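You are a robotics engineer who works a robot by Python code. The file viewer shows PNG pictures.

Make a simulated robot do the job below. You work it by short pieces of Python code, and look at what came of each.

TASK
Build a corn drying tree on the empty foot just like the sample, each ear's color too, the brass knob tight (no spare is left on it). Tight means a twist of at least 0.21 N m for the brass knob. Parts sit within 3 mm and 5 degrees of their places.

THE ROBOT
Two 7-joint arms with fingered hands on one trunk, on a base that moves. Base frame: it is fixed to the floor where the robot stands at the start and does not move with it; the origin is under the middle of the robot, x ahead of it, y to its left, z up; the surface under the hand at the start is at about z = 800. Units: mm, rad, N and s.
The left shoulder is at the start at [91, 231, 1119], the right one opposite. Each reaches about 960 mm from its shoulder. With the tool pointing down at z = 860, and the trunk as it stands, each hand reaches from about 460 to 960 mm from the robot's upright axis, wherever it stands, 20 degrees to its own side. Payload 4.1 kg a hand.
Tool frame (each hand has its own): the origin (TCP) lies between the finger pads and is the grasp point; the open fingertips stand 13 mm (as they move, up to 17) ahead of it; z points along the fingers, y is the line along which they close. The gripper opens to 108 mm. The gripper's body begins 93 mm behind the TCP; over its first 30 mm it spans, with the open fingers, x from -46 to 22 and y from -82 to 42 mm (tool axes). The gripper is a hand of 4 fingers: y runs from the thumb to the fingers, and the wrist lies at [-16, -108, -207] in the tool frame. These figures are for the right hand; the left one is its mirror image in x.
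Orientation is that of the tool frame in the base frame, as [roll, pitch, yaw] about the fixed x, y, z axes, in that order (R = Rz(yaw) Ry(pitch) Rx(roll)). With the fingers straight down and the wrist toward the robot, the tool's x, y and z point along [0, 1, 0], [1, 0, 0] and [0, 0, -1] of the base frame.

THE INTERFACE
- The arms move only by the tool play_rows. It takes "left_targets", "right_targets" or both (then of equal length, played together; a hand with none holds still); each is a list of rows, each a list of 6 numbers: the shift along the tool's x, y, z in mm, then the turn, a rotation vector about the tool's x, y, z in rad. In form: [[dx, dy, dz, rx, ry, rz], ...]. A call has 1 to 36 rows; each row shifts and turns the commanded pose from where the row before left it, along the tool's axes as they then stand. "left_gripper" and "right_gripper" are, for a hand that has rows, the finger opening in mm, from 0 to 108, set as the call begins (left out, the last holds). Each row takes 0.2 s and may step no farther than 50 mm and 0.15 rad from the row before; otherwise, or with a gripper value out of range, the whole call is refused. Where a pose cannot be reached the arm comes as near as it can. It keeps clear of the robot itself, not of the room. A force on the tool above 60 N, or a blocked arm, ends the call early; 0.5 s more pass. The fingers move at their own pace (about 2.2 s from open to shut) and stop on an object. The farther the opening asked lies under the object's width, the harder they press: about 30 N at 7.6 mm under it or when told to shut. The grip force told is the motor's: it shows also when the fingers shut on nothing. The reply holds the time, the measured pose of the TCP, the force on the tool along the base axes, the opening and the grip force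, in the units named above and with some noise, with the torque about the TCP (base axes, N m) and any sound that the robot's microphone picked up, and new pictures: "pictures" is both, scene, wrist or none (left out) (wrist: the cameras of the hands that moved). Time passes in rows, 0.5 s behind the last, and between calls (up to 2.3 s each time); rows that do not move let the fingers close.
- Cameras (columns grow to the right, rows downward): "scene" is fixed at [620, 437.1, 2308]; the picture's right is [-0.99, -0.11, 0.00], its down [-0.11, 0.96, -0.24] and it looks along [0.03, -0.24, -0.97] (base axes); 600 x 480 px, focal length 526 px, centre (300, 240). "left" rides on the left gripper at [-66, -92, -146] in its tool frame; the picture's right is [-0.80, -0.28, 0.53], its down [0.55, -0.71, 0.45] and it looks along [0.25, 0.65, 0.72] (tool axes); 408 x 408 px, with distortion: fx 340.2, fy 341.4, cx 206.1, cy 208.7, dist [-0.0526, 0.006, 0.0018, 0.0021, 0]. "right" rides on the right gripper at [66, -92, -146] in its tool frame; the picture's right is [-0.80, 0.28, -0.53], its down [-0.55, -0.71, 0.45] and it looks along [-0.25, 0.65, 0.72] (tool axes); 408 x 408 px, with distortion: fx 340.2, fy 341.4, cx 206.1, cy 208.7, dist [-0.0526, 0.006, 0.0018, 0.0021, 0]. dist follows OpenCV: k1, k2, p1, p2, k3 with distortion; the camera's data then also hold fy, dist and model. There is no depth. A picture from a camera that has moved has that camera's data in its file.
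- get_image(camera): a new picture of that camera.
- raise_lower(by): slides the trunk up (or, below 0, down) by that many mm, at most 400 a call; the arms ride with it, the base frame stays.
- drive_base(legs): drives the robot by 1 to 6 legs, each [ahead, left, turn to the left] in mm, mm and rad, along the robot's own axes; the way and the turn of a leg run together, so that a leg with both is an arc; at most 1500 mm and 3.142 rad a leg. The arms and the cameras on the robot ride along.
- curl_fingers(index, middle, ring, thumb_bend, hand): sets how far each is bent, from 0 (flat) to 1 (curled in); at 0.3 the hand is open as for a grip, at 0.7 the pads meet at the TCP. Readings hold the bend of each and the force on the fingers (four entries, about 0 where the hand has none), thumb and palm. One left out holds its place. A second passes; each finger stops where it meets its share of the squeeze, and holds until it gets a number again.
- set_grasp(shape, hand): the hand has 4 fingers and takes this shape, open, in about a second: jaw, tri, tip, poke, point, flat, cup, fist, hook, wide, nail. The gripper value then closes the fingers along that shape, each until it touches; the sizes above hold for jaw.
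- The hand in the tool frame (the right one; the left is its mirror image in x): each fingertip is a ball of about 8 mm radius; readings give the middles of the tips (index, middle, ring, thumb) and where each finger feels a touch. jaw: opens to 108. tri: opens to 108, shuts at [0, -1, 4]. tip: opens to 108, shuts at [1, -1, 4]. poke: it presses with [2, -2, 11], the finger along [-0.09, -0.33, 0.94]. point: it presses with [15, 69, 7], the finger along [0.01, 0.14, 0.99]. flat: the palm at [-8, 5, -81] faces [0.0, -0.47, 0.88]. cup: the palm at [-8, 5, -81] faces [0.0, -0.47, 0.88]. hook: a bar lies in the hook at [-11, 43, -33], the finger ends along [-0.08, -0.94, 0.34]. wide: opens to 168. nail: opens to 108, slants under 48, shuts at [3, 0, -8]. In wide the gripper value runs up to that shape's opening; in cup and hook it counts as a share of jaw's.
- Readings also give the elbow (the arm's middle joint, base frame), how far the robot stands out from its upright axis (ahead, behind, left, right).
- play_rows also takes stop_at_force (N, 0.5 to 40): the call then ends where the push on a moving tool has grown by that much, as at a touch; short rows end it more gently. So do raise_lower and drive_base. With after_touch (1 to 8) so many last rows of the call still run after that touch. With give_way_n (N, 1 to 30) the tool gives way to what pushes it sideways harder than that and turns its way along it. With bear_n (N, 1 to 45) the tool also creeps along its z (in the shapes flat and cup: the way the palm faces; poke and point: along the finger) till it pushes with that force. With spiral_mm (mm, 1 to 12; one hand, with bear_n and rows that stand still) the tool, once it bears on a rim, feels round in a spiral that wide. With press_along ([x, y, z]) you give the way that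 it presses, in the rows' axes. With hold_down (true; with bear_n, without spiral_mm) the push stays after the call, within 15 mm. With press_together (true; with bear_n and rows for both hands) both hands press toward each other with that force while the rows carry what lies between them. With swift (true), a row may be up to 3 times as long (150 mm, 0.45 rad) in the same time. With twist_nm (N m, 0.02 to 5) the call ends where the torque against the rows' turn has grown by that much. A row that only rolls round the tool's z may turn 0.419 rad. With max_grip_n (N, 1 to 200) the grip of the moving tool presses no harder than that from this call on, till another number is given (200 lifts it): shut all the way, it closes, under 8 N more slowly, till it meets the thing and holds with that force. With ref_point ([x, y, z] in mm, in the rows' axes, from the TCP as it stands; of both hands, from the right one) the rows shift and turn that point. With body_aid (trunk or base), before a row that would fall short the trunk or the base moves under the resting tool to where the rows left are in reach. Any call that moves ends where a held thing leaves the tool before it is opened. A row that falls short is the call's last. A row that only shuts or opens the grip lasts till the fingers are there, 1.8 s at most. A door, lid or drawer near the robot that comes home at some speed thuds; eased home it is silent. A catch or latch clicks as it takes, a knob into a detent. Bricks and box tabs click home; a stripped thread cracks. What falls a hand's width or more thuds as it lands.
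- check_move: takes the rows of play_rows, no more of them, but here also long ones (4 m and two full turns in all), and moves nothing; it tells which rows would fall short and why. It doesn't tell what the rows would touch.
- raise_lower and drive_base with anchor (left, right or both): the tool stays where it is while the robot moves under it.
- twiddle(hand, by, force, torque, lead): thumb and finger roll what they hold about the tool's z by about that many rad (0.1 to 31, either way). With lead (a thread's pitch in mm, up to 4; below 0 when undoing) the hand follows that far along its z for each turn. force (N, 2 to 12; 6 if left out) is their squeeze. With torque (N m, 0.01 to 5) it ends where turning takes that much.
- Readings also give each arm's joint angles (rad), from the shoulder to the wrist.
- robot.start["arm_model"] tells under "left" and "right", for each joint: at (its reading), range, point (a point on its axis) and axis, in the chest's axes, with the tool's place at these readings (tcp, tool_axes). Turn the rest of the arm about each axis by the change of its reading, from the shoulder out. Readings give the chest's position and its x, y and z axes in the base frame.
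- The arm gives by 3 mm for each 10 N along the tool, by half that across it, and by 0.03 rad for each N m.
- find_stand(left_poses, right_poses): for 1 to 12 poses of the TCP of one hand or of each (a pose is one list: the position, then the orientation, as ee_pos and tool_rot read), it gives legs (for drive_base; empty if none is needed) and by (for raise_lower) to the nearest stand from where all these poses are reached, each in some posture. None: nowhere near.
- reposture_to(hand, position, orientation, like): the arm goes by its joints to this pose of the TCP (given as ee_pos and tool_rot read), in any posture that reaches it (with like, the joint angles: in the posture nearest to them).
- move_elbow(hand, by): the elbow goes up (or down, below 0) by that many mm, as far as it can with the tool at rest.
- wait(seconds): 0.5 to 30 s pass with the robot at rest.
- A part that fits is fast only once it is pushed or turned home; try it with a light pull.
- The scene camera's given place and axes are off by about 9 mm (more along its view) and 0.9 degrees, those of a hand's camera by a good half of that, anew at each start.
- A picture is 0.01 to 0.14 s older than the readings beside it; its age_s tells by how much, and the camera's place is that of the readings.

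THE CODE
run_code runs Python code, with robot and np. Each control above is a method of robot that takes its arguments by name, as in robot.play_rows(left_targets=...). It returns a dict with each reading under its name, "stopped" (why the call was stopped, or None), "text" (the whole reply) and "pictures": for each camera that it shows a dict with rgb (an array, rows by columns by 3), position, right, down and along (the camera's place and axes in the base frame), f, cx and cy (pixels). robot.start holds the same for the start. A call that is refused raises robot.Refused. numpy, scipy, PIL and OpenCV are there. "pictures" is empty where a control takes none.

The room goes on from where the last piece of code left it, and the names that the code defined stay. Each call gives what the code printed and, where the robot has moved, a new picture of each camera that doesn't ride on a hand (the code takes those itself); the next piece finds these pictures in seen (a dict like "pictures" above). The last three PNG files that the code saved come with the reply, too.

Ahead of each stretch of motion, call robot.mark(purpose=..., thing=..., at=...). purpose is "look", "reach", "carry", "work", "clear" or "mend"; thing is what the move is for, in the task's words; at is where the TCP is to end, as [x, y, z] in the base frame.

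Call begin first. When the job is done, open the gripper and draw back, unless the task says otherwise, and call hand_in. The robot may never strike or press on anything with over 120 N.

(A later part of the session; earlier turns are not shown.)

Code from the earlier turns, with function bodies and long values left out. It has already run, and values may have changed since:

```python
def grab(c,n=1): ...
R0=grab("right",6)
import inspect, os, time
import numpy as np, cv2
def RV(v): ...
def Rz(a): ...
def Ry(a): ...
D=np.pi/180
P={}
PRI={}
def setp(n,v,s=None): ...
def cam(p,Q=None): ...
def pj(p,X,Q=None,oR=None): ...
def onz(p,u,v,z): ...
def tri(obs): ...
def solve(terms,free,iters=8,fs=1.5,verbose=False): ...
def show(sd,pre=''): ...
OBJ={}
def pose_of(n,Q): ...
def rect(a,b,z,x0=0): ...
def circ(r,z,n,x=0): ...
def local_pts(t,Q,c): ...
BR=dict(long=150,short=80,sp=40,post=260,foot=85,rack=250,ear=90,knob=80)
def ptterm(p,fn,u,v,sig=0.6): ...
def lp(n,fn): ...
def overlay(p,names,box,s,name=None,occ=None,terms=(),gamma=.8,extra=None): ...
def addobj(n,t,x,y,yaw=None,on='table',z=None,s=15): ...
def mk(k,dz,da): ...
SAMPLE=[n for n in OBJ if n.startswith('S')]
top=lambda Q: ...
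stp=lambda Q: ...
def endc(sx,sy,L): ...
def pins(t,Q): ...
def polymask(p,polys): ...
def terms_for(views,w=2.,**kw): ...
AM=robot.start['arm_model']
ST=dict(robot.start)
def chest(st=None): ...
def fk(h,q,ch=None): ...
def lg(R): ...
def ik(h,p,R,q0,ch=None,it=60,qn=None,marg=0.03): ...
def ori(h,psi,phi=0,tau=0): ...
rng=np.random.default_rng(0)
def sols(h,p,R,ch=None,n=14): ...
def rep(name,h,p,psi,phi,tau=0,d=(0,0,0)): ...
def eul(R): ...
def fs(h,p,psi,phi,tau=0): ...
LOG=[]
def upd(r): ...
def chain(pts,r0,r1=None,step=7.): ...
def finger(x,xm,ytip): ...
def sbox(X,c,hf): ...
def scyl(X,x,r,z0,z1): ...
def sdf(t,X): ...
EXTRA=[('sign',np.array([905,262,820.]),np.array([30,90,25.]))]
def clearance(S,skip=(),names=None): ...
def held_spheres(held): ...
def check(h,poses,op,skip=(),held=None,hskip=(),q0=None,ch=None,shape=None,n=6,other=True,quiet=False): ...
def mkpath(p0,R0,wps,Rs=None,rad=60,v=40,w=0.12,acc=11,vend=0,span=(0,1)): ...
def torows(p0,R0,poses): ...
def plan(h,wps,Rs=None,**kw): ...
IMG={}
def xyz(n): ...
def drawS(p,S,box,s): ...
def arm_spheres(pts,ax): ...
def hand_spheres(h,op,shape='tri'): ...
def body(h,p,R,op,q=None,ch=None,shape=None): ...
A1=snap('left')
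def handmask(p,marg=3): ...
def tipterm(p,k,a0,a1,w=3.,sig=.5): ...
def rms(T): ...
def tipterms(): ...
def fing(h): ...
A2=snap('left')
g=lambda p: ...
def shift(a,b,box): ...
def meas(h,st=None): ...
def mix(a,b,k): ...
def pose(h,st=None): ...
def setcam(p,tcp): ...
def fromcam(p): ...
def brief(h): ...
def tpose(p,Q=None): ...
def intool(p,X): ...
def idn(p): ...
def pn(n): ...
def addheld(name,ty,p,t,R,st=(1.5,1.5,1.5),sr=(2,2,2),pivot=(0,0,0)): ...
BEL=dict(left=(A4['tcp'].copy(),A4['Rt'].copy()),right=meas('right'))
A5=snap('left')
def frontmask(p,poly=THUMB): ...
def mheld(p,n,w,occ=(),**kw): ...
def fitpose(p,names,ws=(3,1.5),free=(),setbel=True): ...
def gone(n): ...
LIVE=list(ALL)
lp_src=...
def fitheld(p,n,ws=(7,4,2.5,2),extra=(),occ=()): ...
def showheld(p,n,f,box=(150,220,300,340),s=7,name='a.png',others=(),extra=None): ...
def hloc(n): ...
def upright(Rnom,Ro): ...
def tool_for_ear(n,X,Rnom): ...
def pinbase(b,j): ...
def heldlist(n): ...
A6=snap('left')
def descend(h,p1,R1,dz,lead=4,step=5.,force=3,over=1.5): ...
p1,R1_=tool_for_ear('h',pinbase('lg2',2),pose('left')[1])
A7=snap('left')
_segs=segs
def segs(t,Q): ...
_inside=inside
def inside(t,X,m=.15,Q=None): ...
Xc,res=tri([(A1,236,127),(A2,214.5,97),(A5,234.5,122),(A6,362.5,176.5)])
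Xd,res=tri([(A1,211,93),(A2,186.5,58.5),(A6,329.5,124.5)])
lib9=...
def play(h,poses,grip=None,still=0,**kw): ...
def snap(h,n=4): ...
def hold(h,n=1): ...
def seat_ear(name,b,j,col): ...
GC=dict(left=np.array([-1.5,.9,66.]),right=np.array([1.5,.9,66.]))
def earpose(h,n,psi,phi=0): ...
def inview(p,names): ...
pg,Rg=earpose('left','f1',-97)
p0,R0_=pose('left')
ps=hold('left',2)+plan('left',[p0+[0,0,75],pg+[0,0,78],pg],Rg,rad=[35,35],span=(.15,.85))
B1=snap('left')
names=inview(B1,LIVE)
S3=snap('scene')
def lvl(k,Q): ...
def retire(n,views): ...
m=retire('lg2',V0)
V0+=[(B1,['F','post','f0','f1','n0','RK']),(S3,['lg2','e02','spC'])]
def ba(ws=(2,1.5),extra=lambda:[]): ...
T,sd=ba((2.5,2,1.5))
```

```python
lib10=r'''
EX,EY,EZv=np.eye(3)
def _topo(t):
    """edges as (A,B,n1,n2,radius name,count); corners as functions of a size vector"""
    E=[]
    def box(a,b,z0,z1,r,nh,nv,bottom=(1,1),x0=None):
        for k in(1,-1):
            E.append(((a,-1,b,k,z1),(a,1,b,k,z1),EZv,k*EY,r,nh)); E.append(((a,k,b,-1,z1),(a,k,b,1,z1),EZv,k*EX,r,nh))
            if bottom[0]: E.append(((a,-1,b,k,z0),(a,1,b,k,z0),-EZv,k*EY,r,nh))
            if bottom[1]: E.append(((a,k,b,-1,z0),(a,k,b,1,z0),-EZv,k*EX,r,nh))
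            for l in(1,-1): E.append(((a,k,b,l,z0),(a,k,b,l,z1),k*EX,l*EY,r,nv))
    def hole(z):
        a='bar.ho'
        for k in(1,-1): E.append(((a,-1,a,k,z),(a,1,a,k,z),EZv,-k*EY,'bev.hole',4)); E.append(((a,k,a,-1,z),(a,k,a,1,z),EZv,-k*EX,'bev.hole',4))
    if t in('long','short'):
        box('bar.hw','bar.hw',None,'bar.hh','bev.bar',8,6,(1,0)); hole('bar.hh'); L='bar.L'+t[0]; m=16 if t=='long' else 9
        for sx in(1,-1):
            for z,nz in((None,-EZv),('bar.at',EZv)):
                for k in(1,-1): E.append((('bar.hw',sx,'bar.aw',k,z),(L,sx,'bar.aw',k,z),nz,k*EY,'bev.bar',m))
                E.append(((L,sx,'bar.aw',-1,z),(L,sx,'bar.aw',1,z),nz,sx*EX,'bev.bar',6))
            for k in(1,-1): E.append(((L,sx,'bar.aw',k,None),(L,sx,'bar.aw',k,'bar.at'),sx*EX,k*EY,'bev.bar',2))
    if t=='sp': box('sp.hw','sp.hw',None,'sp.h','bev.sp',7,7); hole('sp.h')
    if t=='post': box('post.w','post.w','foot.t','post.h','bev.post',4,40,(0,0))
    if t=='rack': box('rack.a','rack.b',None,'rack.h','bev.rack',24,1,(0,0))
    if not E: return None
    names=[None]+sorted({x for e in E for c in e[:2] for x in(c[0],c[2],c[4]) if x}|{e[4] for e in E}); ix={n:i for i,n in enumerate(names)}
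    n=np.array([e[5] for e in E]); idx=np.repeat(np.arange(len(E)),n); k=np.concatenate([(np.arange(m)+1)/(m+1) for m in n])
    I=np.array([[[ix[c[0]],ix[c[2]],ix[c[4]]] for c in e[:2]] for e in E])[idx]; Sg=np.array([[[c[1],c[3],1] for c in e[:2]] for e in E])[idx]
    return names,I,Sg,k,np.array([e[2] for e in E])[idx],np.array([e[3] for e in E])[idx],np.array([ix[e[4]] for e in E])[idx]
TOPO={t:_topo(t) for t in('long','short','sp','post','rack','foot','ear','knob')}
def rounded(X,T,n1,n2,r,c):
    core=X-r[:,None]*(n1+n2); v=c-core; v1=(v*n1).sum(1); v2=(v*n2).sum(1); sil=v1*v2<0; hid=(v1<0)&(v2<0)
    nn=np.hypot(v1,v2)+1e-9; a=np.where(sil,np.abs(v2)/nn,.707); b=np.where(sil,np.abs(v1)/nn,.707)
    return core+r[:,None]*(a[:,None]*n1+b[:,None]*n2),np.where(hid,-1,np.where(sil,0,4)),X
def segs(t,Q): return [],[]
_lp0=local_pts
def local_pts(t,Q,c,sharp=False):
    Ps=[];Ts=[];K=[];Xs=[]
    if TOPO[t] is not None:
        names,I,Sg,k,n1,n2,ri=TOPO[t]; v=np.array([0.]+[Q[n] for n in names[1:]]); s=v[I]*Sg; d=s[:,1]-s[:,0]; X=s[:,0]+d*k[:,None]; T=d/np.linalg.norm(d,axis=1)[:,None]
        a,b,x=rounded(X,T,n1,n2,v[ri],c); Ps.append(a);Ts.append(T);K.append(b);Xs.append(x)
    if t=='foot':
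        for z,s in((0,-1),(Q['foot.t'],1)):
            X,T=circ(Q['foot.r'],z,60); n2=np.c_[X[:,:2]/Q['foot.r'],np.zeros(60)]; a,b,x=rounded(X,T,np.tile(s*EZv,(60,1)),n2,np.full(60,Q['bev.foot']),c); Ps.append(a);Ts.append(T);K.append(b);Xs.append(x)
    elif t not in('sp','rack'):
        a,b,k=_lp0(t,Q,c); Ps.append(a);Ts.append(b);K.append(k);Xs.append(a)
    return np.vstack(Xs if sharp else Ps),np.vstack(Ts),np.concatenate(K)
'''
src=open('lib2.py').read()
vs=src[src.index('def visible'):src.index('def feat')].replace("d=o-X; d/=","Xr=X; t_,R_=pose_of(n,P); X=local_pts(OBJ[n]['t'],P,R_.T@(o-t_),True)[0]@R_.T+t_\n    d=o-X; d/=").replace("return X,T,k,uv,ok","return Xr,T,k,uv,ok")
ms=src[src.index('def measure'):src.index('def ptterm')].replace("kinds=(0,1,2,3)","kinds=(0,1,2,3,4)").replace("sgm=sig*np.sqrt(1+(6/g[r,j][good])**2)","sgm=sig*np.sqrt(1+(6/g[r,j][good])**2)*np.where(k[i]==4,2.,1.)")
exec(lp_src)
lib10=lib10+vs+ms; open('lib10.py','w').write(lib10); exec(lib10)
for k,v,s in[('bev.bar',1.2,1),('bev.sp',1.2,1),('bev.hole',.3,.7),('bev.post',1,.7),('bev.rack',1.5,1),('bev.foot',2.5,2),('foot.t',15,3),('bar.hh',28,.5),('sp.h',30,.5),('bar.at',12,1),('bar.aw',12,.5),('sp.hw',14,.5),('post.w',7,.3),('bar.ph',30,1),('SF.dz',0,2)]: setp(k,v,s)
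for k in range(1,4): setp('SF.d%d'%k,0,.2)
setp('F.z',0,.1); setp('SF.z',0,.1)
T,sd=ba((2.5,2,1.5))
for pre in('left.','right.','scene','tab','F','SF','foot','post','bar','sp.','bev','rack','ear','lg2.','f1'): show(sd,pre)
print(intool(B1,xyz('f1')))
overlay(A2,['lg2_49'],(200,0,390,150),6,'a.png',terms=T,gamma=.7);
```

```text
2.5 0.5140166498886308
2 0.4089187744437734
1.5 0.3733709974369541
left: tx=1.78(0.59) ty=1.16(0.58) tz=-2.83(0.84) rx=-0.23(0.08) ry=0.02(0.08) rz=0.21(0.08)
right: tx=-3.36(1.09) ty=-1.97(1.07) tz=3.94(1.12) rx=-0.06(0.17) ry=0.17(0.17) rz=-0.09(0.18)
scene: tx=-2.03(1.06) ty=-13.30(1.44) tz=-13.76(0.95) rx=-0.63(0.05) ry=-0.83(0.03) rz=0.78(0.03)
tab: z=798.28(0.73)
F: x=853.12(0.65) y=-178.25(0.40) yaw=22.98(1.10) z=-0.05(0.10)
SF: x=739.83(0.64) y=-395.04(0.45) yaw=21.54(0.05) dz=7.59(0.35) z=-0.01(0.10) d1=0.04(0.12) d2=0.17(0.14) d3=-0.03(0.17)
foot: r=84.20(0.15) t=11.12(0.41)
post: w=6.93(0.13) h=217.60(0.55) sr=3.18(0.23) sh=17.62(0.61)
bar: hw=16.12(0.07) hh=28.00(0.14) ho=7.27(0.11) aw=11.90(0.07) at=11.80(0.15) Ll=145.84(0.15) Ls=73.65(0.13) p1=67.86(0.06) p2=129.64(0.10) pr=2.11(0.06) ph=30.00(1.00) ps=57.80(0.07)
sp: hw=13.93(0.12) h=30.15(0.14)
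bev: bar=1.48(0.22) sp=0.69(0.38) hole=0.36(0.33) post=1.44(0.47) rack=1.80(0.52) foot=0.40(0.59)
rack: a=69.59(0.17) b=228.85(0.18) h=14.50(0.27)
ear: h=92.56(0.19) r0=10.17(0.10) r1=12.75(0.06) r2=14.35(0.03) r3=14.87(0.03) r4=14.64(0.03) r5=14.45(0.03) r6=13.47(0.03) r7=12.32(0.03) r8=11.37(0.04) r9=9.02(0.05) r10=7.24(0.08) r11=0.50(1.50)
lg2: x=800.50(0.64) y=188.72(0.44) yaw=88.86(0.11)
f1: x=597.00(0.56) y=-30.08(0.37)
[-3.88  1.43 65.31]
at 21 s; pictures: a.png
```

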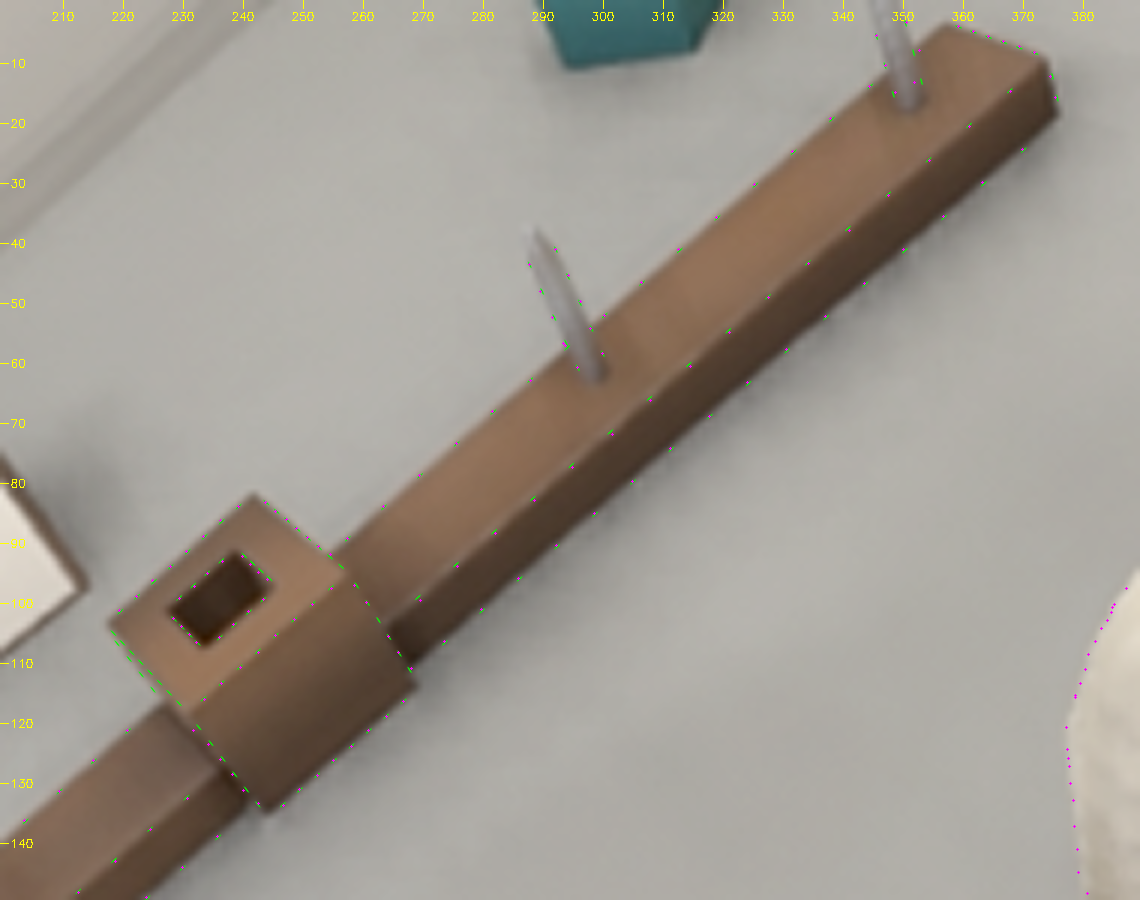

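```python
lib11=r'''
TYP=dict(left=(np.array([-3.2,-2.0,66.8]),None))
def grip_shift(h,p,n):
    t=intool(p,xyz(n)+[0,0,62]); return np.array([t[0]-GC[h][0],t[1]-GC[h][1],0])
def newheld_ear(h,p,n,d):
    tt,Rt=tpose(p); t=Rt.T@(xyz(n)-tt)-d; Ro=Rt.T; pv=t+Ro@[0,0,62]; sx=-1 if h=='left' else 1
    dR=RV(np.array(TILT[h])*D); Ro=dR@Ro; pv=pv+[sx*.8,0,0]
    addheld('h'+h[0],'ear',p,pv-Ro@[0,0,62],Ro,st=(1.,1.,.6),sr=(3,3,1),pivot=(0,0,62)); gone(n); return 'h'+h[0]
def look_ear(h,b,j,names,free=(),box=(100,60,408,408),name='a.png'):
    n='h'+h[0]; p=snap(h); p['occ']=LIVE+[n]
    f,sd=fitheld(p,n); t,Ro=hloc(n); a=Ro[:,2]; TILT[h]=(np.cross([0,0,-1.],a)/D).tolist() if abs(pose(h)[1][2,2])>.99 else TILT[h]
    T,sd2=fitpose(p,names,free=free); show(sd2)
    print('in hand',t,'tilt',np.cross([0,0,-1.],a)/D,'rms %.2f %.2f'%(rms([f]),rms(T)),len(f.q),'| ear bottom - pin base',xyz(n)-pinbase(b,j),'tilt',pose_of(n,P)[1][:2,2]/D)
    if h=='right': box=(411-box[2]-3,box[1],411-box[0],box[3])
    showheld(p,n,T+[f],box,3,name,others=names); return p
'''
open('lib11.py','w').write(lib11); exec(lib11)
a=hloc('h')[1][:,2]; tl=np.cross([0,0,-1.],a)/D; print(tl); TILT=dict(left=tl.tolist(),right=(tl*[1,-1,-1]).tolist())
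BEL['left']=tpose(B1); d=grip_shift('left',B1,'f1'); print(d)
n=newheld_ear('left',B1,'f1',d); print(hloc(n)[0])
p0,Rc=pose('left'); pc=p0+Rc@d
p1,R1_=tool_for_ear(n,pinbase('lg2',3)+[0,0,43],ori('left',-92,0))
ps=mkpath(pc,Rc,[pc+[0,0,62],p1+[-25,-10,14],p1],R1_,rad=[30,25],span=(.2,.95),acc=9)
check('left',ps[2:],20,held=heldlist(n))
robot.mark(purpose="reach",thing="yellow ear",at=pc.round().tolist())
r=play('left',[(pc,Rc)],grip=0,still=4,max_grip_n=12); fing('left')
robot.mark(purpose="carry",thing="yellow ear",at=(p1-[0,0,43]).round().tolist())
r=play('left',hold('left',1)+ps); fing('left')
for k in('x','y'): PRI['lg2.'+k]=(P['lg2.'+k],1.)
PRI['lg2.yaw']=(P['lg2.yaw'],.3)
B2=look_ear('left','lg2',3,['lg2','spC','F'],free=pn('lg2'))
```

```text
[ 3.02 -0.69  0.  ]
[-2.04  0.88  0.  ]
[-3.38 -2.72 65.19]
10 rows, ikerr 0.0, q_end [ 1.5  0.7 -1.2  1.2 -2.1  1.2 -2.3], elbow [ 462.  337. 1131.] | held/lg2:11@9, held/f2:27@2, held/f0:31@0, held/RK:36@0, f2:37@0fing, f0:40@0fing
t=23.1 stop=None left: pos=[597.8 -26.9 878.1] rpy=[179.7  -0.2  83.1] F=[0.1, 0.1, 0.9] T=[0.0, 0.04, -0.02] open=19.8 grip=8.2 elbow=[462.9, 333.7, 1125.7] chestz=1093.9
   err [1.52 1.59 0.01] [-0.13  0.07  0.19] mean F [-0.06, -0.03, 0.29]
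   tips [[-9.5, 16.8, 4.6], [10.4, 12.5, 3.0], [27.4, -7.7, -65.5], [1.1, -19.9, 2.7]] ff [5.3, 2.1, 0.0, 0.0, 7.3, 0.0] {'left_touch': [[-8.1, 10.8, 4.7], [5.7, 8.0, 4.1], None, [-1.7, -14.6, 3.1]]}
t=26.2 stop=None left: pos=[796.4  61.7 916.8] rpy=[176.9  -0.8  88.2] F=[0.2, 0.1, -1.0] T=[-0.04, 0.03, 0.01] open=18.2 grip=11.9 elbow=[463.3, 338.1, 1131.4] chestz=1093.7
   err [-0.51  0.31 -1.57] [-0.18  0.28  0.15] mean F None
   tips [[-8.5, 16.4, 4.4], [10.4, 12.5, 3.0], [26.7, -4.1, -70.8], [1.2, -19.0, 3.7]] ff [7.6, 3.3, 0.0, 0.0, 10.1, 0.0] {'left_touch': [[-7.5, 12.3, 4.7], [6.5, 8.3, 6.1], None, [-1.0, -14.0, 2.5]]}
i9: tx=-0.73(0.38) ty=-1.07(0.27) tz=-0.48(0.28) rx=-0.16(0.10) ry=0.14(0.15) rz=-0.05(0.07)
lg2: x=800.47(0.27) y=188.52(0.17) yaw=88.90(0.10)
in hand [-2.67 -0.33 64.93] tilt [0.47 0.24 0.  ] rms 0.37 0.25 74 | ear bottom - pin base [ 0.86 -0.67 42.35] tilt [-2.65 -0.88]
at 26 s; pictures: scene, a.png
```

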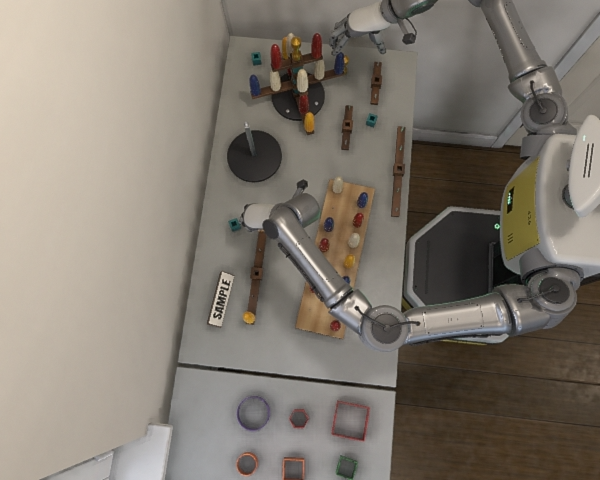

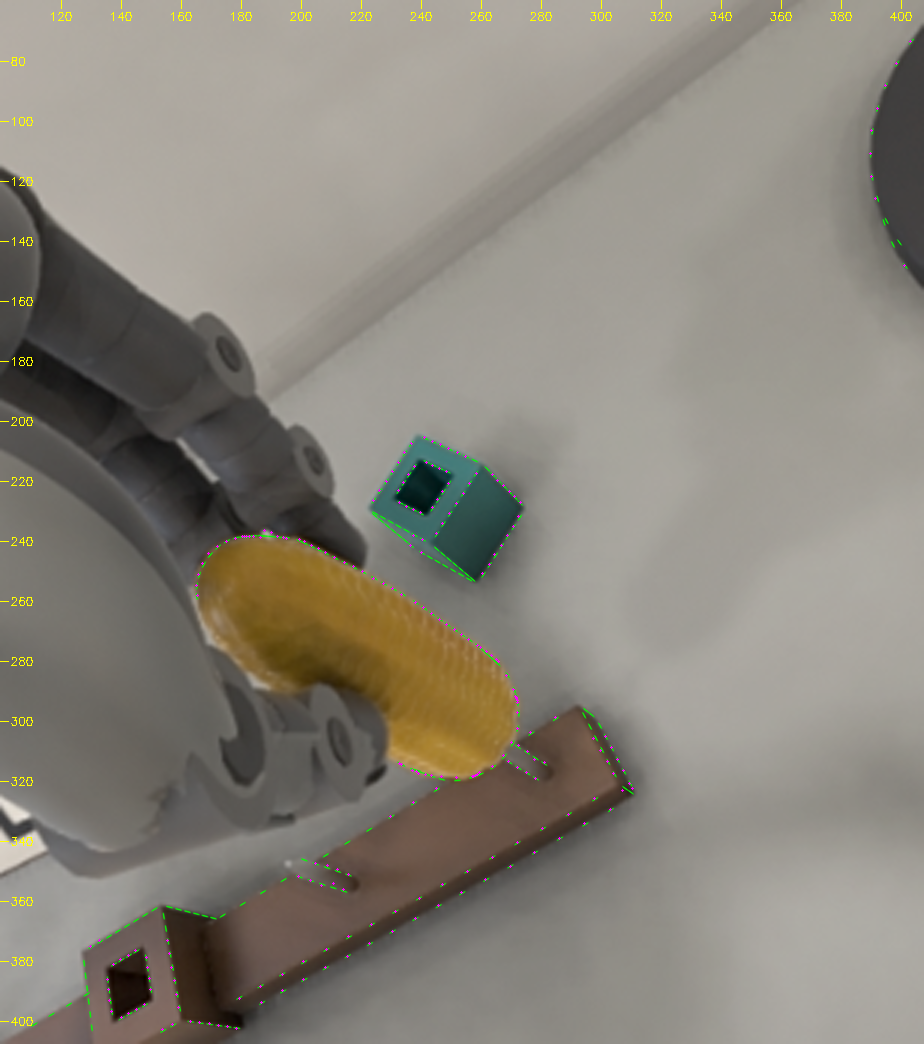

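```python
lib12=r'''
def descend(h,p1,R1,lead=6,step=5.,force=3,over=2.,nlead=3,**kw):
    p0,R0=pose(h); ps=[]
    for k in range(1,nlead+1):
        s=min(1,k/(nlead-1)) if nlead>1 else 1; c=mix((p0,R0),(p1,R1),s); ps.append((np.r_[c[0][:2],p0[2]-lead*k/nlead],c[1]))
    z=p0[2]-lead; n=int(np.ceil((z-p1[2]+over)/step))
    ps+=[(np.r_[p1[:2],zz],R1) for zz in np.linspace(z,p1[2]-over,n+1)[1:]]
    r=play(h,ps,stop_at_force=force,**kw); print('   above seat by %.1f'%(pose(h)[0][2]-p1[2])); return r
def brief(h):
    p,R=meas(h); print(f"t={ST['time_s']} stop={str(ST['stopped'])[:60]} {h}: pos={p} rpy={np.round(np.array(ST[h+'_tool_rot'])/D,1)} F={ST[h+'_ft_force']} T={ST[h+'_wrist_torque']} open={ST[h+'_opening']} grip={ST[h+'_grasp_force']} elbow={ST[h+'_elbow']} chestz={ST['chest position'][2]}")
'''
open('lib12.py','w').write(lib12); exec(lib12)
p1,R1_=tool_for_ear('hl',pinbase('lg2',3),pose('left')[1])
r=descend('left',p1,R1_)
B3=look_ear('left','lg2',3,['lg2','spC','F'],free=pn('lg2'))
```

```text
t=29.1 stop=stopped in row 11 (left hand): the force on the tool changed left: pos=[801.3  65.1 876.5] rpy=[179.4   0.1  88. ] F=[0.3, -0.1, 0.0] T=[-0.01, 0.01, -0.02] open=19.0 grip=11.7 elbow=[463.5, 331.3, 1103.9] chestz=1093.6
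   err [3.41 3.26 3.5 ] [ 0.18 -0.14  0.03] mean F None
   above seat by 2.0
i10: tx=1.21(0.32) ty=0.05(0.26) tz=0.03(0.33) rx=0.10(0.11) ry=-0.04(0.16) rz=0.04(0.08)
lg2: x=800.89(0.30) y=188.34(0.18) yaw=89.47(0.11)
in hand [-5.2  -1.95 64.19] tilt [ 1.46 -1.8   0.  ] rms 0.31 0.35 73 | ear bottom - pin base [-1.35 -1.65  2.57] tilt [0.98 1.86]
at 29 s; pictures: scene, a.png
```

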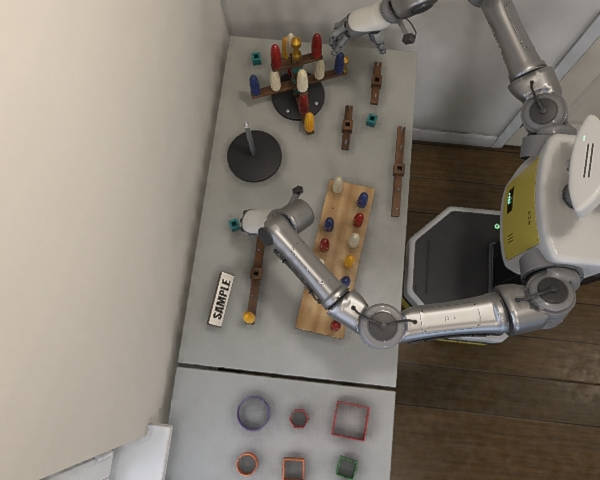

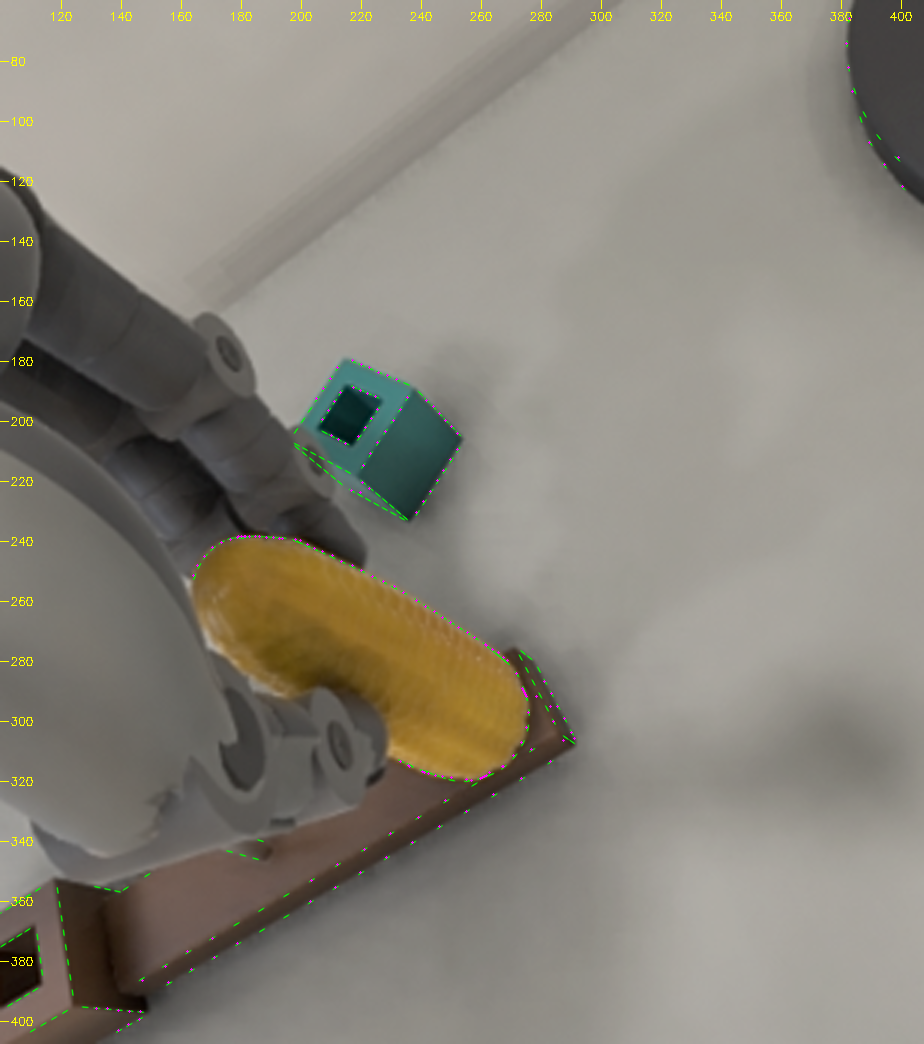

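```python
lib13=r'''
def simseq(h,keys,d=(0,0,0),q=None,start=None,op=45,shape='tri',skip=(),n=3):
    c,Rc=chest(); ch=(c+np.array(d,float),Rc); q=np.array(ST[h+'_joint angles'] if q is None else q); p0,R0=pose(h) if start is None else start
    if start is None: p0=p0+np.array(d,float)
    for name,wps,R in keys:
        ps=mkpath(p0,R0,wps,R); ey=[]; me=0; worst={}; jm=9
        for p,Rr in ps:
            q,e,a,pts=ik(h,p,Rr,q,ch,it=25); ey.append(pts[3][1]); me=max(me,e,a*100); S,nf=body(h,p,Rr,op,q,ch,shape); nh=len(hand_spheres(h,op,shape)[0])
            jm=min(jm,(q-AM[h]['rg'][:,0]).min(),(AM[h]['rg'][:,1]-q).min())
            for k,v in clearance(S,skip).items():
                j=int(np.argmin(v))
                if k not in worst or v[j]<worst[k][0]: worst[k]=(v[j],'fing' if j<nf else 'hand' if j<nh else 'arm')
        w=sorted(worst.items(),key=lambda kv:kv[1][0])[:n]
        print(f'  {name:9s} err {me:4.1f} margin {jm:.2f} q {np.round(q,1)} elbow {np.round(pts[3])} ymin {min(ey):.0f} |',', '.join(f'{k}:{v[0]:.0f}{v[1]}' for k,v in w)); p0,R0=ps[-1]
    return q,(p0,R0)
def up(p,z): return np.array([p[0],p[1],z])
'''
open('lib13.py','w').write(lib13); exec(lib13)
seat_ear('e03','lg2',3,'yellow')
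a=xyz('f2')+[0,0,66]; b=pinbase('lg1',2)+[0,0,66]; c_=xyz('n0')+[0,0,66]; d_=pinbase('lg1',3)+[0,0,66]; e_=xyz('lg1')+[0,0,22]
for dd in[(0,0,0),(0,0,120),(0,80,0)]:
  print(dd)
  simseq('right',[('n0',[up(c_,980),c_],ori('right',83)),('pinR',[up(c_,940),up(d_,940),d_],ori('right',50)),('f2',[up(d_,950),up(a,970),a],ori('right',83)),('pinL',[up(a,1000),up(b,1000),b],ori('right',83)),('hub',[up(b,950),up(e_,920),e_],ori('right',90,30))],dd,skip=['f2','n0','lg1'])
```

```text
(0, 0, 0)
  n0        err  0.1 margin 0.05 q [ 1.2  0.7 -1.   2.1 -2.3  1.9 -1.6] elbow [ 441. -381. 1044.] ymin -574 | wally:12arm, f0:17fing, n1:39fing
  pinR      err 10.5 margin 0.03 q [ 0.9  1.3 -0.7  2.5 -2.1  2.  -1.3] elbow [ 277. -570. 1076.] ymin -571 | wally:15arm, f0:18fing, n1:40fing
  f2        err 10.4 margin 0.03 q [ 1.5  0.5 -1.2  1.7 -2.2  1.6 -1.6] elbow [ 470. -303. 1100.] ymin -572 | wally:14arm, n2:30fing, n1:31fing
  pinL      err  0.1 margin 0.03 q [ 1.5  0.6 -1.2  2.4 -2.1  1.9 -1.1] elbow [ 464. -331. 1108.] ymin -337 | n1:32fing, n2:32fing, f3:39fing
  hub       err 73.0 margin 0.03 q [ 0.1  1.  -0.1  2.5 -2.2  1.2 -2.1] elbow [ 130. -560.  890.] ymin -600 | wally:-14arm, table:6fing, n1:57fing
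(0, 0, 120)
  n0        err  0.0 margin 0.13 q [ 1.   0.6 -1.1  2.1 -2.6  1.8 -1.6] elbow [ 411. -388. 1078.] ymin -574 | wally:12arm, f0:17fing, n1:39fing
  pinR      err  0.9 margin 0.03 q [ 1.9  0.8 -2.5  2.4 -2.4  1.2 -0.2] elbow [ 426. -365. 1375.] ymin -520 | f0:18fing, n1:40fing, spB:58fing
  f2        err  1.4 margin 0.03 q [ 2.   0.3 -2.2  1.6 -1.9  0.8 -1. ] elbow [ 446. -151. 1365.] ymin -376 | n2:30fing, n1:31fing, f3:39fing
  pinL      err  0.1 margin 0.19 q [ 2.1  0.2 -2.1  2.3 -2.2  1.2 -0.3] elbow [ 432. -121. 1381.] ymin -192 | n1:32fing, n2:32fing, f3:39fing
  hub       err 139.0 margin 0.03 q [-0.   1.  -0.4  2.3 -2.5  0.9 -2.1] elbow [  88. -552.  992.] ymin -574 | table:6fing, wally:12arm, n1:57fing
(0, 80, 0)
  n0        err  0.1 margin 0.14 q [ 1.1  0.9 -0.9  2.2 -2.3  1.8 -1.7] elbow [ 393. -383. 1040.] ymin -494 | f0:17fing, n1:39fing, RK:54fing
  pinR      err  0.1 margin 0.04 q [ 0.6  1.7 -0.5  2.5 -2.1  1.6 -1.4] elbow [ 161. -531. 1147.] ymin -531 | f0:18fing, n1:40fing, wally:55arm
  f2        err  0.1 margin 0.03 q [ 1.2  0.7 -1.   1.9 -2.3  1.7 -1.8] elbow [ 443. -298. 1049.] ymin -531 | n2:30fing, n1:31fing, f3:39fing
  pinL      err 26.8 margin 0.03 q [ 2.3  0.7 -2.2  2.5 -2.   1.  -0.7] elbow [ 361. -190. 1395.] ymin -352 | n1:32fing, n2:32fing, f3:39fing
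  hub       err 56.3 margin 0.03 q [ 1.7  1.7 -2.2  2.5 -2.7  0.4 -1.1] elbow [ 183. -510. 1222.] ymin -511 | table:6fing, n1:57fing, RK:59fing
at 29 s; pictures: none, as the robot has not moved
```

```python
def family(h,p,R,ch,q0,n=14,step=.12):
    """postures along the self-motion, from the one nearest q0"""
    q,e,a,pts=ik(h,p,R,q0,ch,it=80)
    if e>1 or a>.01: return []
    out=[q]
    for sg in(1,-1):
        qq=q.copy(); prev=None
        for k in range(n):
            t,Rt,pts,ax,_=fk(h,qq,ch); J=np.vstack([np.cross(ax,t-pts).T/300,ax.T]); nv=np.linalg.svd(J)[2][-1]
            nv=nv*np.sign(nv[2])*sg if prev is None else nv*np.sign(nv@prev); prev=nv
            q2,e,a,_=ik(h,p,R,qq+nv*step,ch,it=15)
            if e>1 or a>.01 or np.linalg.norm(q2-qq)<step*.3: break
            qq=q2; out.append(qq)
    return out
def score(h,p,R,q,ch,op,skip,shape='tri'):
    S,nf=body(h,p,R,op,q,ch,shape); c=clearance(S,skip); c.pop('table'); k=min(c,key=lambda k:c[k].min()); j=int(np.argmin(c[k])); nh=len(hand_spheres(h,op,shape)[0])
    return c[k].min(),k,'fing' if j<nf else 'hand' if j<nh else 'arm'
c,Rc=chest(); qs=np.array([1.2,1.0,-1.0,1.0,-1.8,.9,-2.7])
t=time.time()
for dd in[(110,0,60),(150,0,60),(150,0,150),(190,0,100)]:
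    ch=(c+np.array(dd),Rc); res=[]
    for psi in(85,95,104):
        for phi in(-10,0,10):
            for tau in(0,10):
                R=ori('right',psi,phi,tau); p=xyz('spA')+[0,0,22]
                fam=family('right',p,R,ch,qs,n=6,step=.2)
                if not fam: continue
                sc=[(score('right',p,R,q,ch,44,['spA']),q) for q in fam]; s,q=max(sc,key=lambda x:x[0][0])
                res.append((round(s[0]),s[1:],psi,phi,tau,np.round(q,1).tolist(),np.round(fk('right',q,ch)[2][3]).tolist()))
    print(dd,round(time.time()-t))
    for x in sorted(res,key=lambda x:-x[0])[:5]: print('  ',x)
```

```text
(110, 0, 60) 1
   (-24, ('Se21', 'arm'), 85, -10, 0, [0.9, 1.1, -0.9, 0.9, -2.0, 0.9, -3.0], [450.0, -517.0, 1085.0])
(150, 0, 60) 2
   (8, ('Se10', 'hand'), 85, -10, 10, [1.1, 1.1, -1.1, 1.0, -1.8, 1.0, -3.0], [493.0, -522.0, 1119.0])
   (2, ('Se21', 'hand'), 85, 0, 0, [1.0, 1.2, -1.3, 1.1, -1.6, 0.6, -3.0], [458.0, -550.0, 1133.0])
   (-24, ('Se21', 'arm'), 85, -10, 0, [0.7, 1.0, -0.5, 1.2, -2.2, 1.0, -3.0], [447.0, -535.0, 1039.0])
(150, 0, 150) 3
   (8, ('Se10', 'hand'), 85, -10, 10, [1.1, 1.0, -1.4, 0.8, -1.7, 0.7, -3.0], [511.0, -498.0, 1182.0])
   (-24, ('Se21', 'arm'), 85, -10, 0, [0.7, 1.0, -0.6, 1.0, -2.3, 0.8, -3.0], [452.0, -517.0, 1098.0])
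(190, 0, 100) 4
   (8, ('Se10', 'hand'), 85, -10, 10, [1.0, 1.2, -1.1, 1.1, -1.9, 0.9, -2.8], [505.0, -543.0, 1149.0])
   (2, ('Se21', 'hand'), 85, 0, 0, [0.8, 1.3, -1.0, 1.2, -1.8, 0.6, -2.9], [463.0, -568.0, 1139.0])
   (-7, ('Se21', 'arm'), 95, -10, 0, [1.3, 1.3, -1.8, 1.2, -1.6, 0.4, -2.9], [506.0, -546.0, 1223.0])
   (-24, ('Se21', 'arm'), 85, -10, 0, [0.5, 1.0, -0.3, 1.3, -2.4, 1.1, -3.0], [447.0, -538.0, 1032.0])
at 29 s; pictures: none, as the robot has not moved
```

```python
t=time.time()
for dd in[(130,0,100),(160,0,100),(160,-30,100),(190,0,100)]:
    ch=(c+np.array(dd),Rc); res=[]
    for psi in(75,82,89,96,103):
        for phi in(-15,-8,0,8,15):
            for tau in(0,7,14,21):
                R=ori('right',psi,phi,tau); p=xyz('spA')+[0,0,22]
                fam=family('right',p,R,ch,qs,n=6,step=.2)
                if not fam: continue
                sc=[(score('right',p,R,q,ch,44,['spA']),q) for q in fam]; s,q=max(sc,key=lambda x:x[0][0]-20*(x[1][6]<-2.93))
                res.append((round(s[0]),s[1:],psi,phi,tau,np.round(q,2).tolist(),np.round(fk('right',q,ch)[2][3]).tolist()))
    print(dd,round(time.time()-t),len(res))
    for x in sorted(res,key=lambda x:-x[0])[:7]: print('  ',x)
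```

```text
(130, 0, 100) 6 17
   (26, ('Sb3', 'hand'), 75, -8, 14, [1.08, 0.95, -1.13, 0.66, -1.83, 1.0, -2.92], [512.0, -476.0, 1133.0])
   (12, ('Se10', 'hand'), 82, -15, 14, [1.11, 0.95, -1.18, 0.71, -1.92, 1.0, -2.96], [515.0, -473.0, 1138.0])
   (11, ('Se21', 'arm'), 75, 0, 7, [0.88, 0.99, -0.75, 0.82, -1.97, 0.95, -2.93], [470.0, -506.0, 1095.0])
   (8, ('Se21', 'hand'), 75, 8, 0, [0.86, 1.1, -0.98, 0.91, -1.67, 0.66, -2.89], [445.0, -534.0, 1112.0])
   (4, ('Se12', 'hand'), 75, -15, 14, [1.13, 0.92, -1.19, 0.68, -1.95, 1.04, -2.84], [522.0, -465.0, 1140.0])
   (3, ('Se10', 'hand'), 75, -15, 7, [1.03, 0.99, -1.05, 0.88, -2.14, 1.0, -2.71], [496.0, -492.0, 1128.0])
   (3, ('Se21', 'arm'), 82, 0, 0, [1.07, 1.14, -1.42, 0.92, -1.49, 0.54, -2.97], [466.0, -527.0, 1158.0])
(160, 0, 100) 13 27
   (36, ('Sb3', 'hand'), 75, 0, 14, [0.98, 1.06, -1.06, 0.82, -1.71, 0.96, -2.92], [503.0, -516.0, 1129.0])
   (33, ('Se12', 'hand'), 75, -8, 21, [1.09, 0.96, -1.14, 0.66, -1.78, 1.12, -2.95], [539.0, -480.0, 1137.0])
   (26, ('Sb3', 'hand'), 75, -8, 14, [1.04, 1.05, -1.14, 0.86, -1.86, 1.01, -2.81], [515.0, -507.0, 1140.0])
   (18, ('wally', 'arm'), 75, 8, 7, [0.71, 1.02, -0.54, 0.93, -1.92, 0.96, -2.97], [460.0, -529.0, 1070.0])
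   (18, ('Sb3', 'hand'), 82, -8, 14, [1.02, 1.06, -1.12, 0.86, -1.81, 0.98, -2.96], [511.0, -510.0, 1138.0])
   (13, ('Se12', 'hand'), 75, -15, 21, [1.13, 0.94, -1.2, 0.69, -1.89, 1.15, -2.86], [549.0, -469.0, 1143.0])
   (12, ('Se10', 'hand'), 82, -15, 14, [1.07, 1.04, -1.19, 0.91, -1.95, 1.02, -2.85], [520.0, -503.0, 1146.0])
(160, -30, 100) 20 37
   (36, ('Sb3', 'hand'), 75, 0, 14, [0.99, 1.06, -1.08, 0.9, -1.76, 0.97, -2.82], [505.0, -544.0, 1132.0])
   (34, ('Se12', 'hand'), 82, -8, 21, [1.14, 0.98, -1.32, 0.75, -1.66, 1.05, -2.97], [542.0, -511.0, 1152.0])
   (33, ('Se12', 'hand'), 75, -8, 21, [1.1, 0.96, -1.16, 0.75, -1.81, 1.13, -2.85], [541.0, -509.0, 1138.0])
   (33, ('wally', 'arm'), 75, 0, 21, [1.23, 1.02, -1.67, 0.73, -1.22, 0.91, -2.97], [542.0, -514.0, 1174.0])
   (26, ('Sb3', 'hand'), 75, -8, 14, [1.06, 1.04, -1.16, 0.93, -1.89, 1.03, -2.71], [519.0, -533.0, 1143.0])
   (19, ('Se21', 'arm'), 82, 0, 7, [1.34, 1.15, -1.95, 1.04, -1.19, 0.48, -2.92], [517.0, -543.0, 1217.0])
   (18, ('Sb3', 'hand'), 82, -8, 14, [1.04, 1.05, -1.14, 0.93, -1.85, 1.0, -2.86], [515.0, -537.0, 1140.0])
(190, 0, 100) 29 35
   (36, ('Sb3', 'hand'), 75, 0, 14, [0.93, 1.15, -1.07, 0.99, -1.73, 0.95, -2.83], [506.0, -539.0, 1137.0])
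   (34, ('Se12', 'hand'), 82, -8, 21, [1.04, 1.07, -1.16, 0.87, -1.76, 1.09, -2.97], [539.0, -513.0, 1144.0])
   (33, ('Se12', 'hand'), 75, -8, 21, [1.04, 1.06, -1.15, 0.86, -1.8, 1.12, -2.84], [542.0, -510.0, 1143.0])
   (33, ('wally', 'arm'), 75, 0, 21, [0.88, 1.03, -0.77, 0.83, -1.87, 1.18, -2.97], [524.0, -515.0, 1105.0])
   (26, ('Sb3', 'hand'), 75, -8, 14, [1.0, 1.14, -1.15, 1.03, -1.88, 1.01, -2.71], [520.0, -530.0, 1148.0])
   (19, ('Se21', 'arm'), 82, 0, 7, [1.24, 1.25, -1.8, 1.1, -1.29, 0.5, -2.93], [514.0, -541.0, 1212.0])
   (18, ('Sb3', 'hand'), 82, -8, 14, [0.98, 1.14, -1.12, 1.03, -1.83, 0.97, -2.87], [516.0, -534.0, 1145.0])
at 29 s; pictures: none, as the robot has not moved
```

```python
t=time.time()
def branches(h,p,R,ch,n=10):
    out=[]; rg=AM[h]['rg']
    for k in range(n):
        q0=np.r_[1.1,1.0,-1.1,1.0,rng.uniform(-2.6,2.6),rng.uniform(-1.6,1.6),rng.uniform(-2.8,2.8)]+np.r_[rng.normal(0,.3,4),0,0,0]
        q,e,a,_=ik(h,p,R,q0,ch,it=50)
        if e<1 and a<.01 and all(np.abs(q[4:]-o[4:]).max()>1. for o in out): out.append(q)
    return out
for dd in[(130,0,100),(160,0,100)]:
    ch=(c+np.array(dd),Rc); res=[]
    for psi in(96,104,112):
        for phi in(-10,0,10):
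            for tau in(0,10,18):
                R=ori('right',psi,phi,tau); p=xyz('spA')+[0,0,22]
                for qb in branches('right',p,R,ch,8):
                    fam=family('right',p,R,ch,qb,n=5,step=.25)
                    sc=[(score('right',p,R,q,ch,44,['spA']),q) for q in fam]; s,q=max(sc,key=lambda x:x[0][0])
                    res.append((round(s[0]),s[1:],psi,phi,tau,np.round(q,2).tolist(),np.round(fk('right',q,ch)[2][3]).tolist()))
    print(dd,round(time.time()-t),len(res))
    for x in sorted(res,key=lambda x:-x[0])[:9]: print('  ',x)
```

```text
(130, 0, 100) 10 69
   (32, ('wally', 'arm'), 96, 0, 18, [1.38, 0.87, -2.54, 0.54, -0.04, 0.78, 2.44], [544.0, -443.0, 1181.0])
   (25, ('Se31', 'arm'), 96, 0, 18, [1.49, 0.76, -2.44, 0.64, 2.82, -0.73, -0.39], [572.0, -394.0, 1206.0])
   (25, ('Se21', 'hand'), 104, 10, 10, [1.31, 0.88, -1.88, 0.55, 2.62, -0.87, -0.63], [545.0, -439.0, 1173.0])
   (25, ('Se21', 'hand'), 104, 10, 10, [0.95, 0.86, -0.66, 0.73, 1.46, -1.13, -0.35], [506.0, -466.0, 1091.0])
   (23, ('Se31', 'arm'), 104, 0, 18, [1.45, 0.77, -2.32, 0.58, 2.76, -0.8, -0.54], [569.0, -399.0, 1195.0])
   (22, ('Se21', 'hand'), 96, 10, 10, [1.11, 1.02, -1.31, 0.87, 1.89, -0.83, -0.13], [500.0, -493.0, 1148.0])
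   (21, ('Sb3', 'hand'), 104, -10, 18, [1.45, 0.9, -2.5, 0.7, -0.32, 0.61, 2.47], [545.0, -443.0, 1209.0])
   (20, ('Se31', 'arm'), 112, 0, 18, [1.36, 0.83, -1.94, 0.6, 2.39, -0.88, -0.58], [557.0, -421.0, 1181.0])
   (18, ('wally', 'arm'), 112, 10, 0, [1.1, 1.02, -1.31, 0.78, 2.23, -0.81, -0.67], [498.0, -495.0, 1148.0])
(160, 0, 100) 20 72
   (44, ('Se03', 'fing'), 96, 10, 18, [1.34, 0.98, -1.87, 0.8, 2.38, -0.83, -0.28], [558.0, -466.0, 1196.0])
   (41, ('wallx', 'hand'), 104, 10, 18, [1.2, 0.97, -1.48, 0.74, 2.09, -0.99, -0.37], [551.0, -472.0, 1163.0])
   (36, ('Se21', 'hand'), 96, 0, 18, [1.59, 0.84, -2.51, 0.92, 2.8, -0.57, -0.35], [590.0, -413.0, 1249.0])
   (31, ('Se31', 'arm'), 112, 10, 18, [1.17, 0.89, -1.32, 0.59, 2.01, -1.13, -0.57], [562.0, -452.0, 1145.0])
   (30, ('wally', 'arm'), 112, 10, 10, [1.38, 0.95, -2.06, 0.68, 2.82, -0.85, -0.82], [566.0, -455.0, 1198.0])
   (28, ('Se21', 'hand'), 104, 0, 18, [1.45, 0.96, -2.53, 0.78, -0.07, 0.68, 2.27], [560.0, -464.0, 1216.0])
   (25, ('Se21', 'arm'), 96, 10, 18, [0.96, 0.96, -0.89, 0.89, 1.54, -1.13, -0.07], [520.0, -492.0, 1109.0])
   (25, ('Se21', 'hand'), 104, 10, 10, [0.88, 1.02, -0.82, 1.01, 1.58, -1.03, -0.2], [494.0, -514.0, 1101.0])
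   (25, ('Se21', 'hand'), 104, 10, 10, [1.41, 1.0, -2.08, 0.84, 2.74, -0.7, -0.62], [556.0, -469.0, 1216.0])
at 29 s; pictures: none, as the robot has not moved
```

```python
a=xyz('f2')+[0,0,66]; b=pinbase('lg1',2)+[0,0,66]; c_=xyz('n0')+[0,0,66]; d_=pinbase('lg1',3)+[0,0,66]; e_=xyz('lg1')+[0,0,22]; g_=xyz('lg2')+[0,0,22]
for dd in[(0,0,60),(0,0,120),(0,0,160)]:
  print(dd)
  simseq('left',[('f2',[up(a,960),a],ori('left',-97)),('pinR',[up(a,1000),up(c_,1000),up(d_,950),d_],ori('left',-115)),('n0',[up(d_,950),up(c_,950),c_],ori('left',-97)),('pinL',[up(c_,930),up(b,930),b],ori('left',-97)),('lg2',[up(b,970),up(g_,970),g_],ori('left',-90,30))],dd,skip=['f2','n0','lg1','lg2','e03'])
  simseq('right',[('hub',[up(e_,980)+[0,-30,0],e_],ori('right',90,30))],dd,skip=['lg1'])
```

```text
(0, 0, 60)
  f2        err  0.0 margin 0.61 q [ 1.4  0.8 -1.3  1.8 -2.3  1.3 -1.8] elbow [ 445.  385. 1154.] ymin 334 | f3:20fing, n2:29fing, n1:31fing
  pinR      err  0.0 margin 0.33 q [ 1.6 -0.1 -1.4  1.5 -2.3  1.4 -1.6] elbow [ 437.   63. 1157.] ymin 63 | f3:22fing, n2:30fing, n1:33fing
  n0        err  0.0 margin 0.33 q [ 1.5  0.5 -1.4  2.  -2.3  1.5 -1.5] elbow [ 471.  298. 1163.] ymin 63 | f0:16fing, n1:20fing, RK:54fing
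  pinL      err  0.0 margin 0.28 q [ 1.5  0.4 -1.4  2.2 -2.3  1.7 -1.2] elbow [ 475.  264. 1155.] ymin 264 | f0:18fing, n1:22fing, RK:61fing
  lg2       err  0.0 margin 0.18 q [ 1.   0.8 -1.   1.  -1.5  0.6 -2.8] elbow [ 390.  444. 1044.] ymin 265 | sign:-5fing, table:6fing, e02:24hand
  hub       err 32.1 margin 0.03 q [-0.   1.  -0.2  2.4 -2.3  1.1 -2.1] elbow [  96. -549.  928.] ymin -607 | wally:-21arm, table:6fing, RK:59fing
(0, 0, 120)
  f2        err  0.0 margin 0.50 q [ 1.3  0.7 -1.4  1.8 -2.4  1.3 -1.8] elbow [ 444.  380. 1178.] ymin 334 | f3:20fing, n2:29fing, n1:31fing
  pinR      err  0.0 margin 0.29 q [ 1.5 -0.1 -1.4  1.5 -2.4  1.4 -1.6] elbow [ 431.   64. 1166.] ymin 64 | f3:22fing, n2:30fing, n1:33fing
  n0        err  0.0 margin 0.29 q [ 1.4  0.5 -1.4  1.9 -2.4  1.5 -1.5] elbow [ 468.  295. 1177.] ymin 64 | f0:16fing, n1:20fing, RK:54fing
  pinL      err  0.0 margin 0.29 q [ 1.4  0.4 -1.5  2.2 -2.4  1.7 -1.2] elbow [ 468.  268. 1160.] ymin 268 | f0:18fing, n1:22fing, RK:61fing
  lg2       err  0.0 margin 0.03 q [ 0.9  0.7 -1.   0.9 -1.5  0.6 -3. ] elbow [ 386.  424. 1067.] ymin 269 | sign:-5fing, table:6fing, e02:24hand
  hub       err  0.6 margin 0.03 q [-0.1  0.8 -0.2  2.3 -2.4  1.  -2.3] elbow [  54. -516.  947.] ymin -608 | wally:-22arm, table:6fing, RK:59fing
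(0, 0, 160)
  f2        err  0.0 margin 0.43 q [ 1.2  0.7 -1.4  1.8 -2.4  1.2 -1.8] elbow [ 441.  375. 1193.] ymin 334 | f3:20fing, n2:29fing, n1:31fing
  pinR      err  0.0 margin 0.27 q [ 1.4 -0.1 -1.4  1.4 -2.5  1.4 -1.6] elbow [ 423.   65. 1173.] ymin 65 | f3:22fing, n2:30fing, n1:33fing
  n0        err  0.0 margin 0.27 q [ 1.3  0.5 -1.5  1.9 -2.5  1.4 -1.5] elbow [ 462.  294. 1186.] ymin 66 | f0:16fing, n1:20fing, RK:54fing
  pinL      err  0.0 margin 0.30 q [ 1.3  0.4 -1.5  2.1 -2.5  1.7 -1.3] elbow [ 460.  272. 1165.] ymin 272 | f0:18fing, n1:22fing, RK:61fing
  lg2       err 49.4 margin 0.03 q [ 0.9  0.7 -1.1  0.8 -1.4  0.5 -3. ] elbow [ 378.  427. 1097.] ymin 273 | sign:-5fing, table:6fing, e02:24hand
  hub       err  0.1 margin 0.04 q [ 0.1  1.1 -0.6  2.2 -2.6  0.7 -1.9] elbow [ 120. -568. 1060.] ymin -609 | wally:-23arm, table:6fing, RK:59fing
at 29 s; pictures: none, as the robot has not moved
```

```python
lib14=r'''
def lift(by):
    m={h:meas(h)[0] for h in BEL}; z0=ST['chest position'][2]; r=upd(robot.raise_lower(by=by))
    for h in BEL:
        d=meas(h)[0]-m[h]; BEL[h]=(BEL[h][0]+np.array([d[0]*.5,d[1]*.5,d[2]]),BEL[h][1]); brief(h)
    return r
def at_ear(h,n,name='a.png',skipn=()):
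    p=snap(h); names=[x for x in inview(p,LIVE) if x not in('knob','Sk')+tuple(skipn)]
    T,sd=fitpose(p,names,ws=(4,2.5,1.5)); show(sd); print('rms %.2f'%rms(T),'ear in tool',intool(p,xyz(n)),intool(p,xyz(n)+[0,0,62]))
    overlay(p,names,(0,0,408,408),2,name,terms=T); return p
'''
open('lib14.py','w').write(lib14); exec(lib14)
# the sign as a leaning plate
_clear=clearance
def clearance(S,skip=(),names=None):
    out=_clear(S,skip,names); X=S[:,:3]-[881,197,820.]; Rs=Rz(-4*D)@Ry(-52*D)
    out['sign']=np.minimum(sbox(X@Rs,[0,82,-2],[27,84,4]),sbox(X@Rz(-4*D),[28,82,0],[12,84,21]))-S[:,3]; return out
TILT=dict(left=[1.2,-.2,0],right=[1.2,.2,0])
for k in pn('lg2'): PRI[k]=(P[k],1.5 if k[-1]!='w' else .6)
robot.mark(purpose="clear",thing="yellow ear",at=(pose('left')[0]+[0,0,100]).round().tolist())
r=play('left',[],grip=47,still=2); fing('left')
lift(100)
pg,Rg=earpose('left','f2',-97)
ps=plan('left',[up(pg,965),pg],Rg,rad=35,span=(0,.8))
check('left',ps,47,skip=['f2'])
robot.mark(purpose="reach",thing="blue ear",at=pg.round().tolist())
r=play('left',ps)
C1=at_ear('left','f2')
```

```text
t=30.9 stop=None left: pos=[801.4  65.3 876.1] rpy=[179.4   0.1  88. ] F=[-0.3, -0.5, -0.1] T=[0.01, -0.01, -0.01] open=47.2 grip=0.1 elbow=[463.7, 332.3, 1107.9] chestz=1093.7
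   err [ 1.54  2.98 -0.75] [ 0.03 -0.06 -0.03] mean F [0.02, -0.05, 0.35]
   tips [[-9.8, 30.9, 4.2], [10.6, 31.2, 4.4], [26.8, -8.3, -59.4], [3.6, -31.9, 2.8]] ff [0.0, 0.0, 0.0, 0.1, 0.0, 0.0] {}
t=32.7 stop=None left: pos=[800.5  63.8 974.2] rpy=[179.4   0.1  88. ] F=[-0.7, -0.2, -0.6] T=[-0.03, -0.02, 0.0] open=47.2 grip=0.1 elbow=[463.7, 333.4, 1204.7] chestz=1191.8
t=32.7 stop=None right: pos=[ 574.1 -360.7 1225.6] rpy=[-179.8   -0.1   90. ] F=[-1.3, -0.5, 0.3] T=[-0.03, -0.02, 0.0] open=107.9 grip=0.1 elbow=[260.5, -575.4, 1258.7] chestz=1191.8
11 rows, ikerr 0.0, q_end [ 1.3  0.7 -1.3  1.8 -2.3  1.3 -1.8], elbow [ 446.  384. 1170.] | f3:18@10fing, n2:27@10fing, n1:31@10fing, RK:55@10fing, e03:60@2fing, table:68@10fing
t=35.2 stop=None left: pos=[604.6  34.8 879.9] rpy=[179.9   0.3  83.3] F=[-0.3, -0.3, -0.2] T=[0.04, 0.01, 0.01] open=47.2 grip=0.2 elbow=[444.6, 385.7, 1170.1] chestz=1188.8
   err [0.53 1.94 1.12] [-0.3  -0.06  0.25] mean F None
i11: tx=0.07(0.05) ty=0.82(0.04) tz=-0.00(0.12) rx=-0.23(0.03) ry=-0.00(0.02) rz=0.13(0.02)
rms 0.50 ear in tool [-2.41  0.51 66.29] [-2.8   0.59  4.29]
at 35 s; pictures: scene, a.png
```

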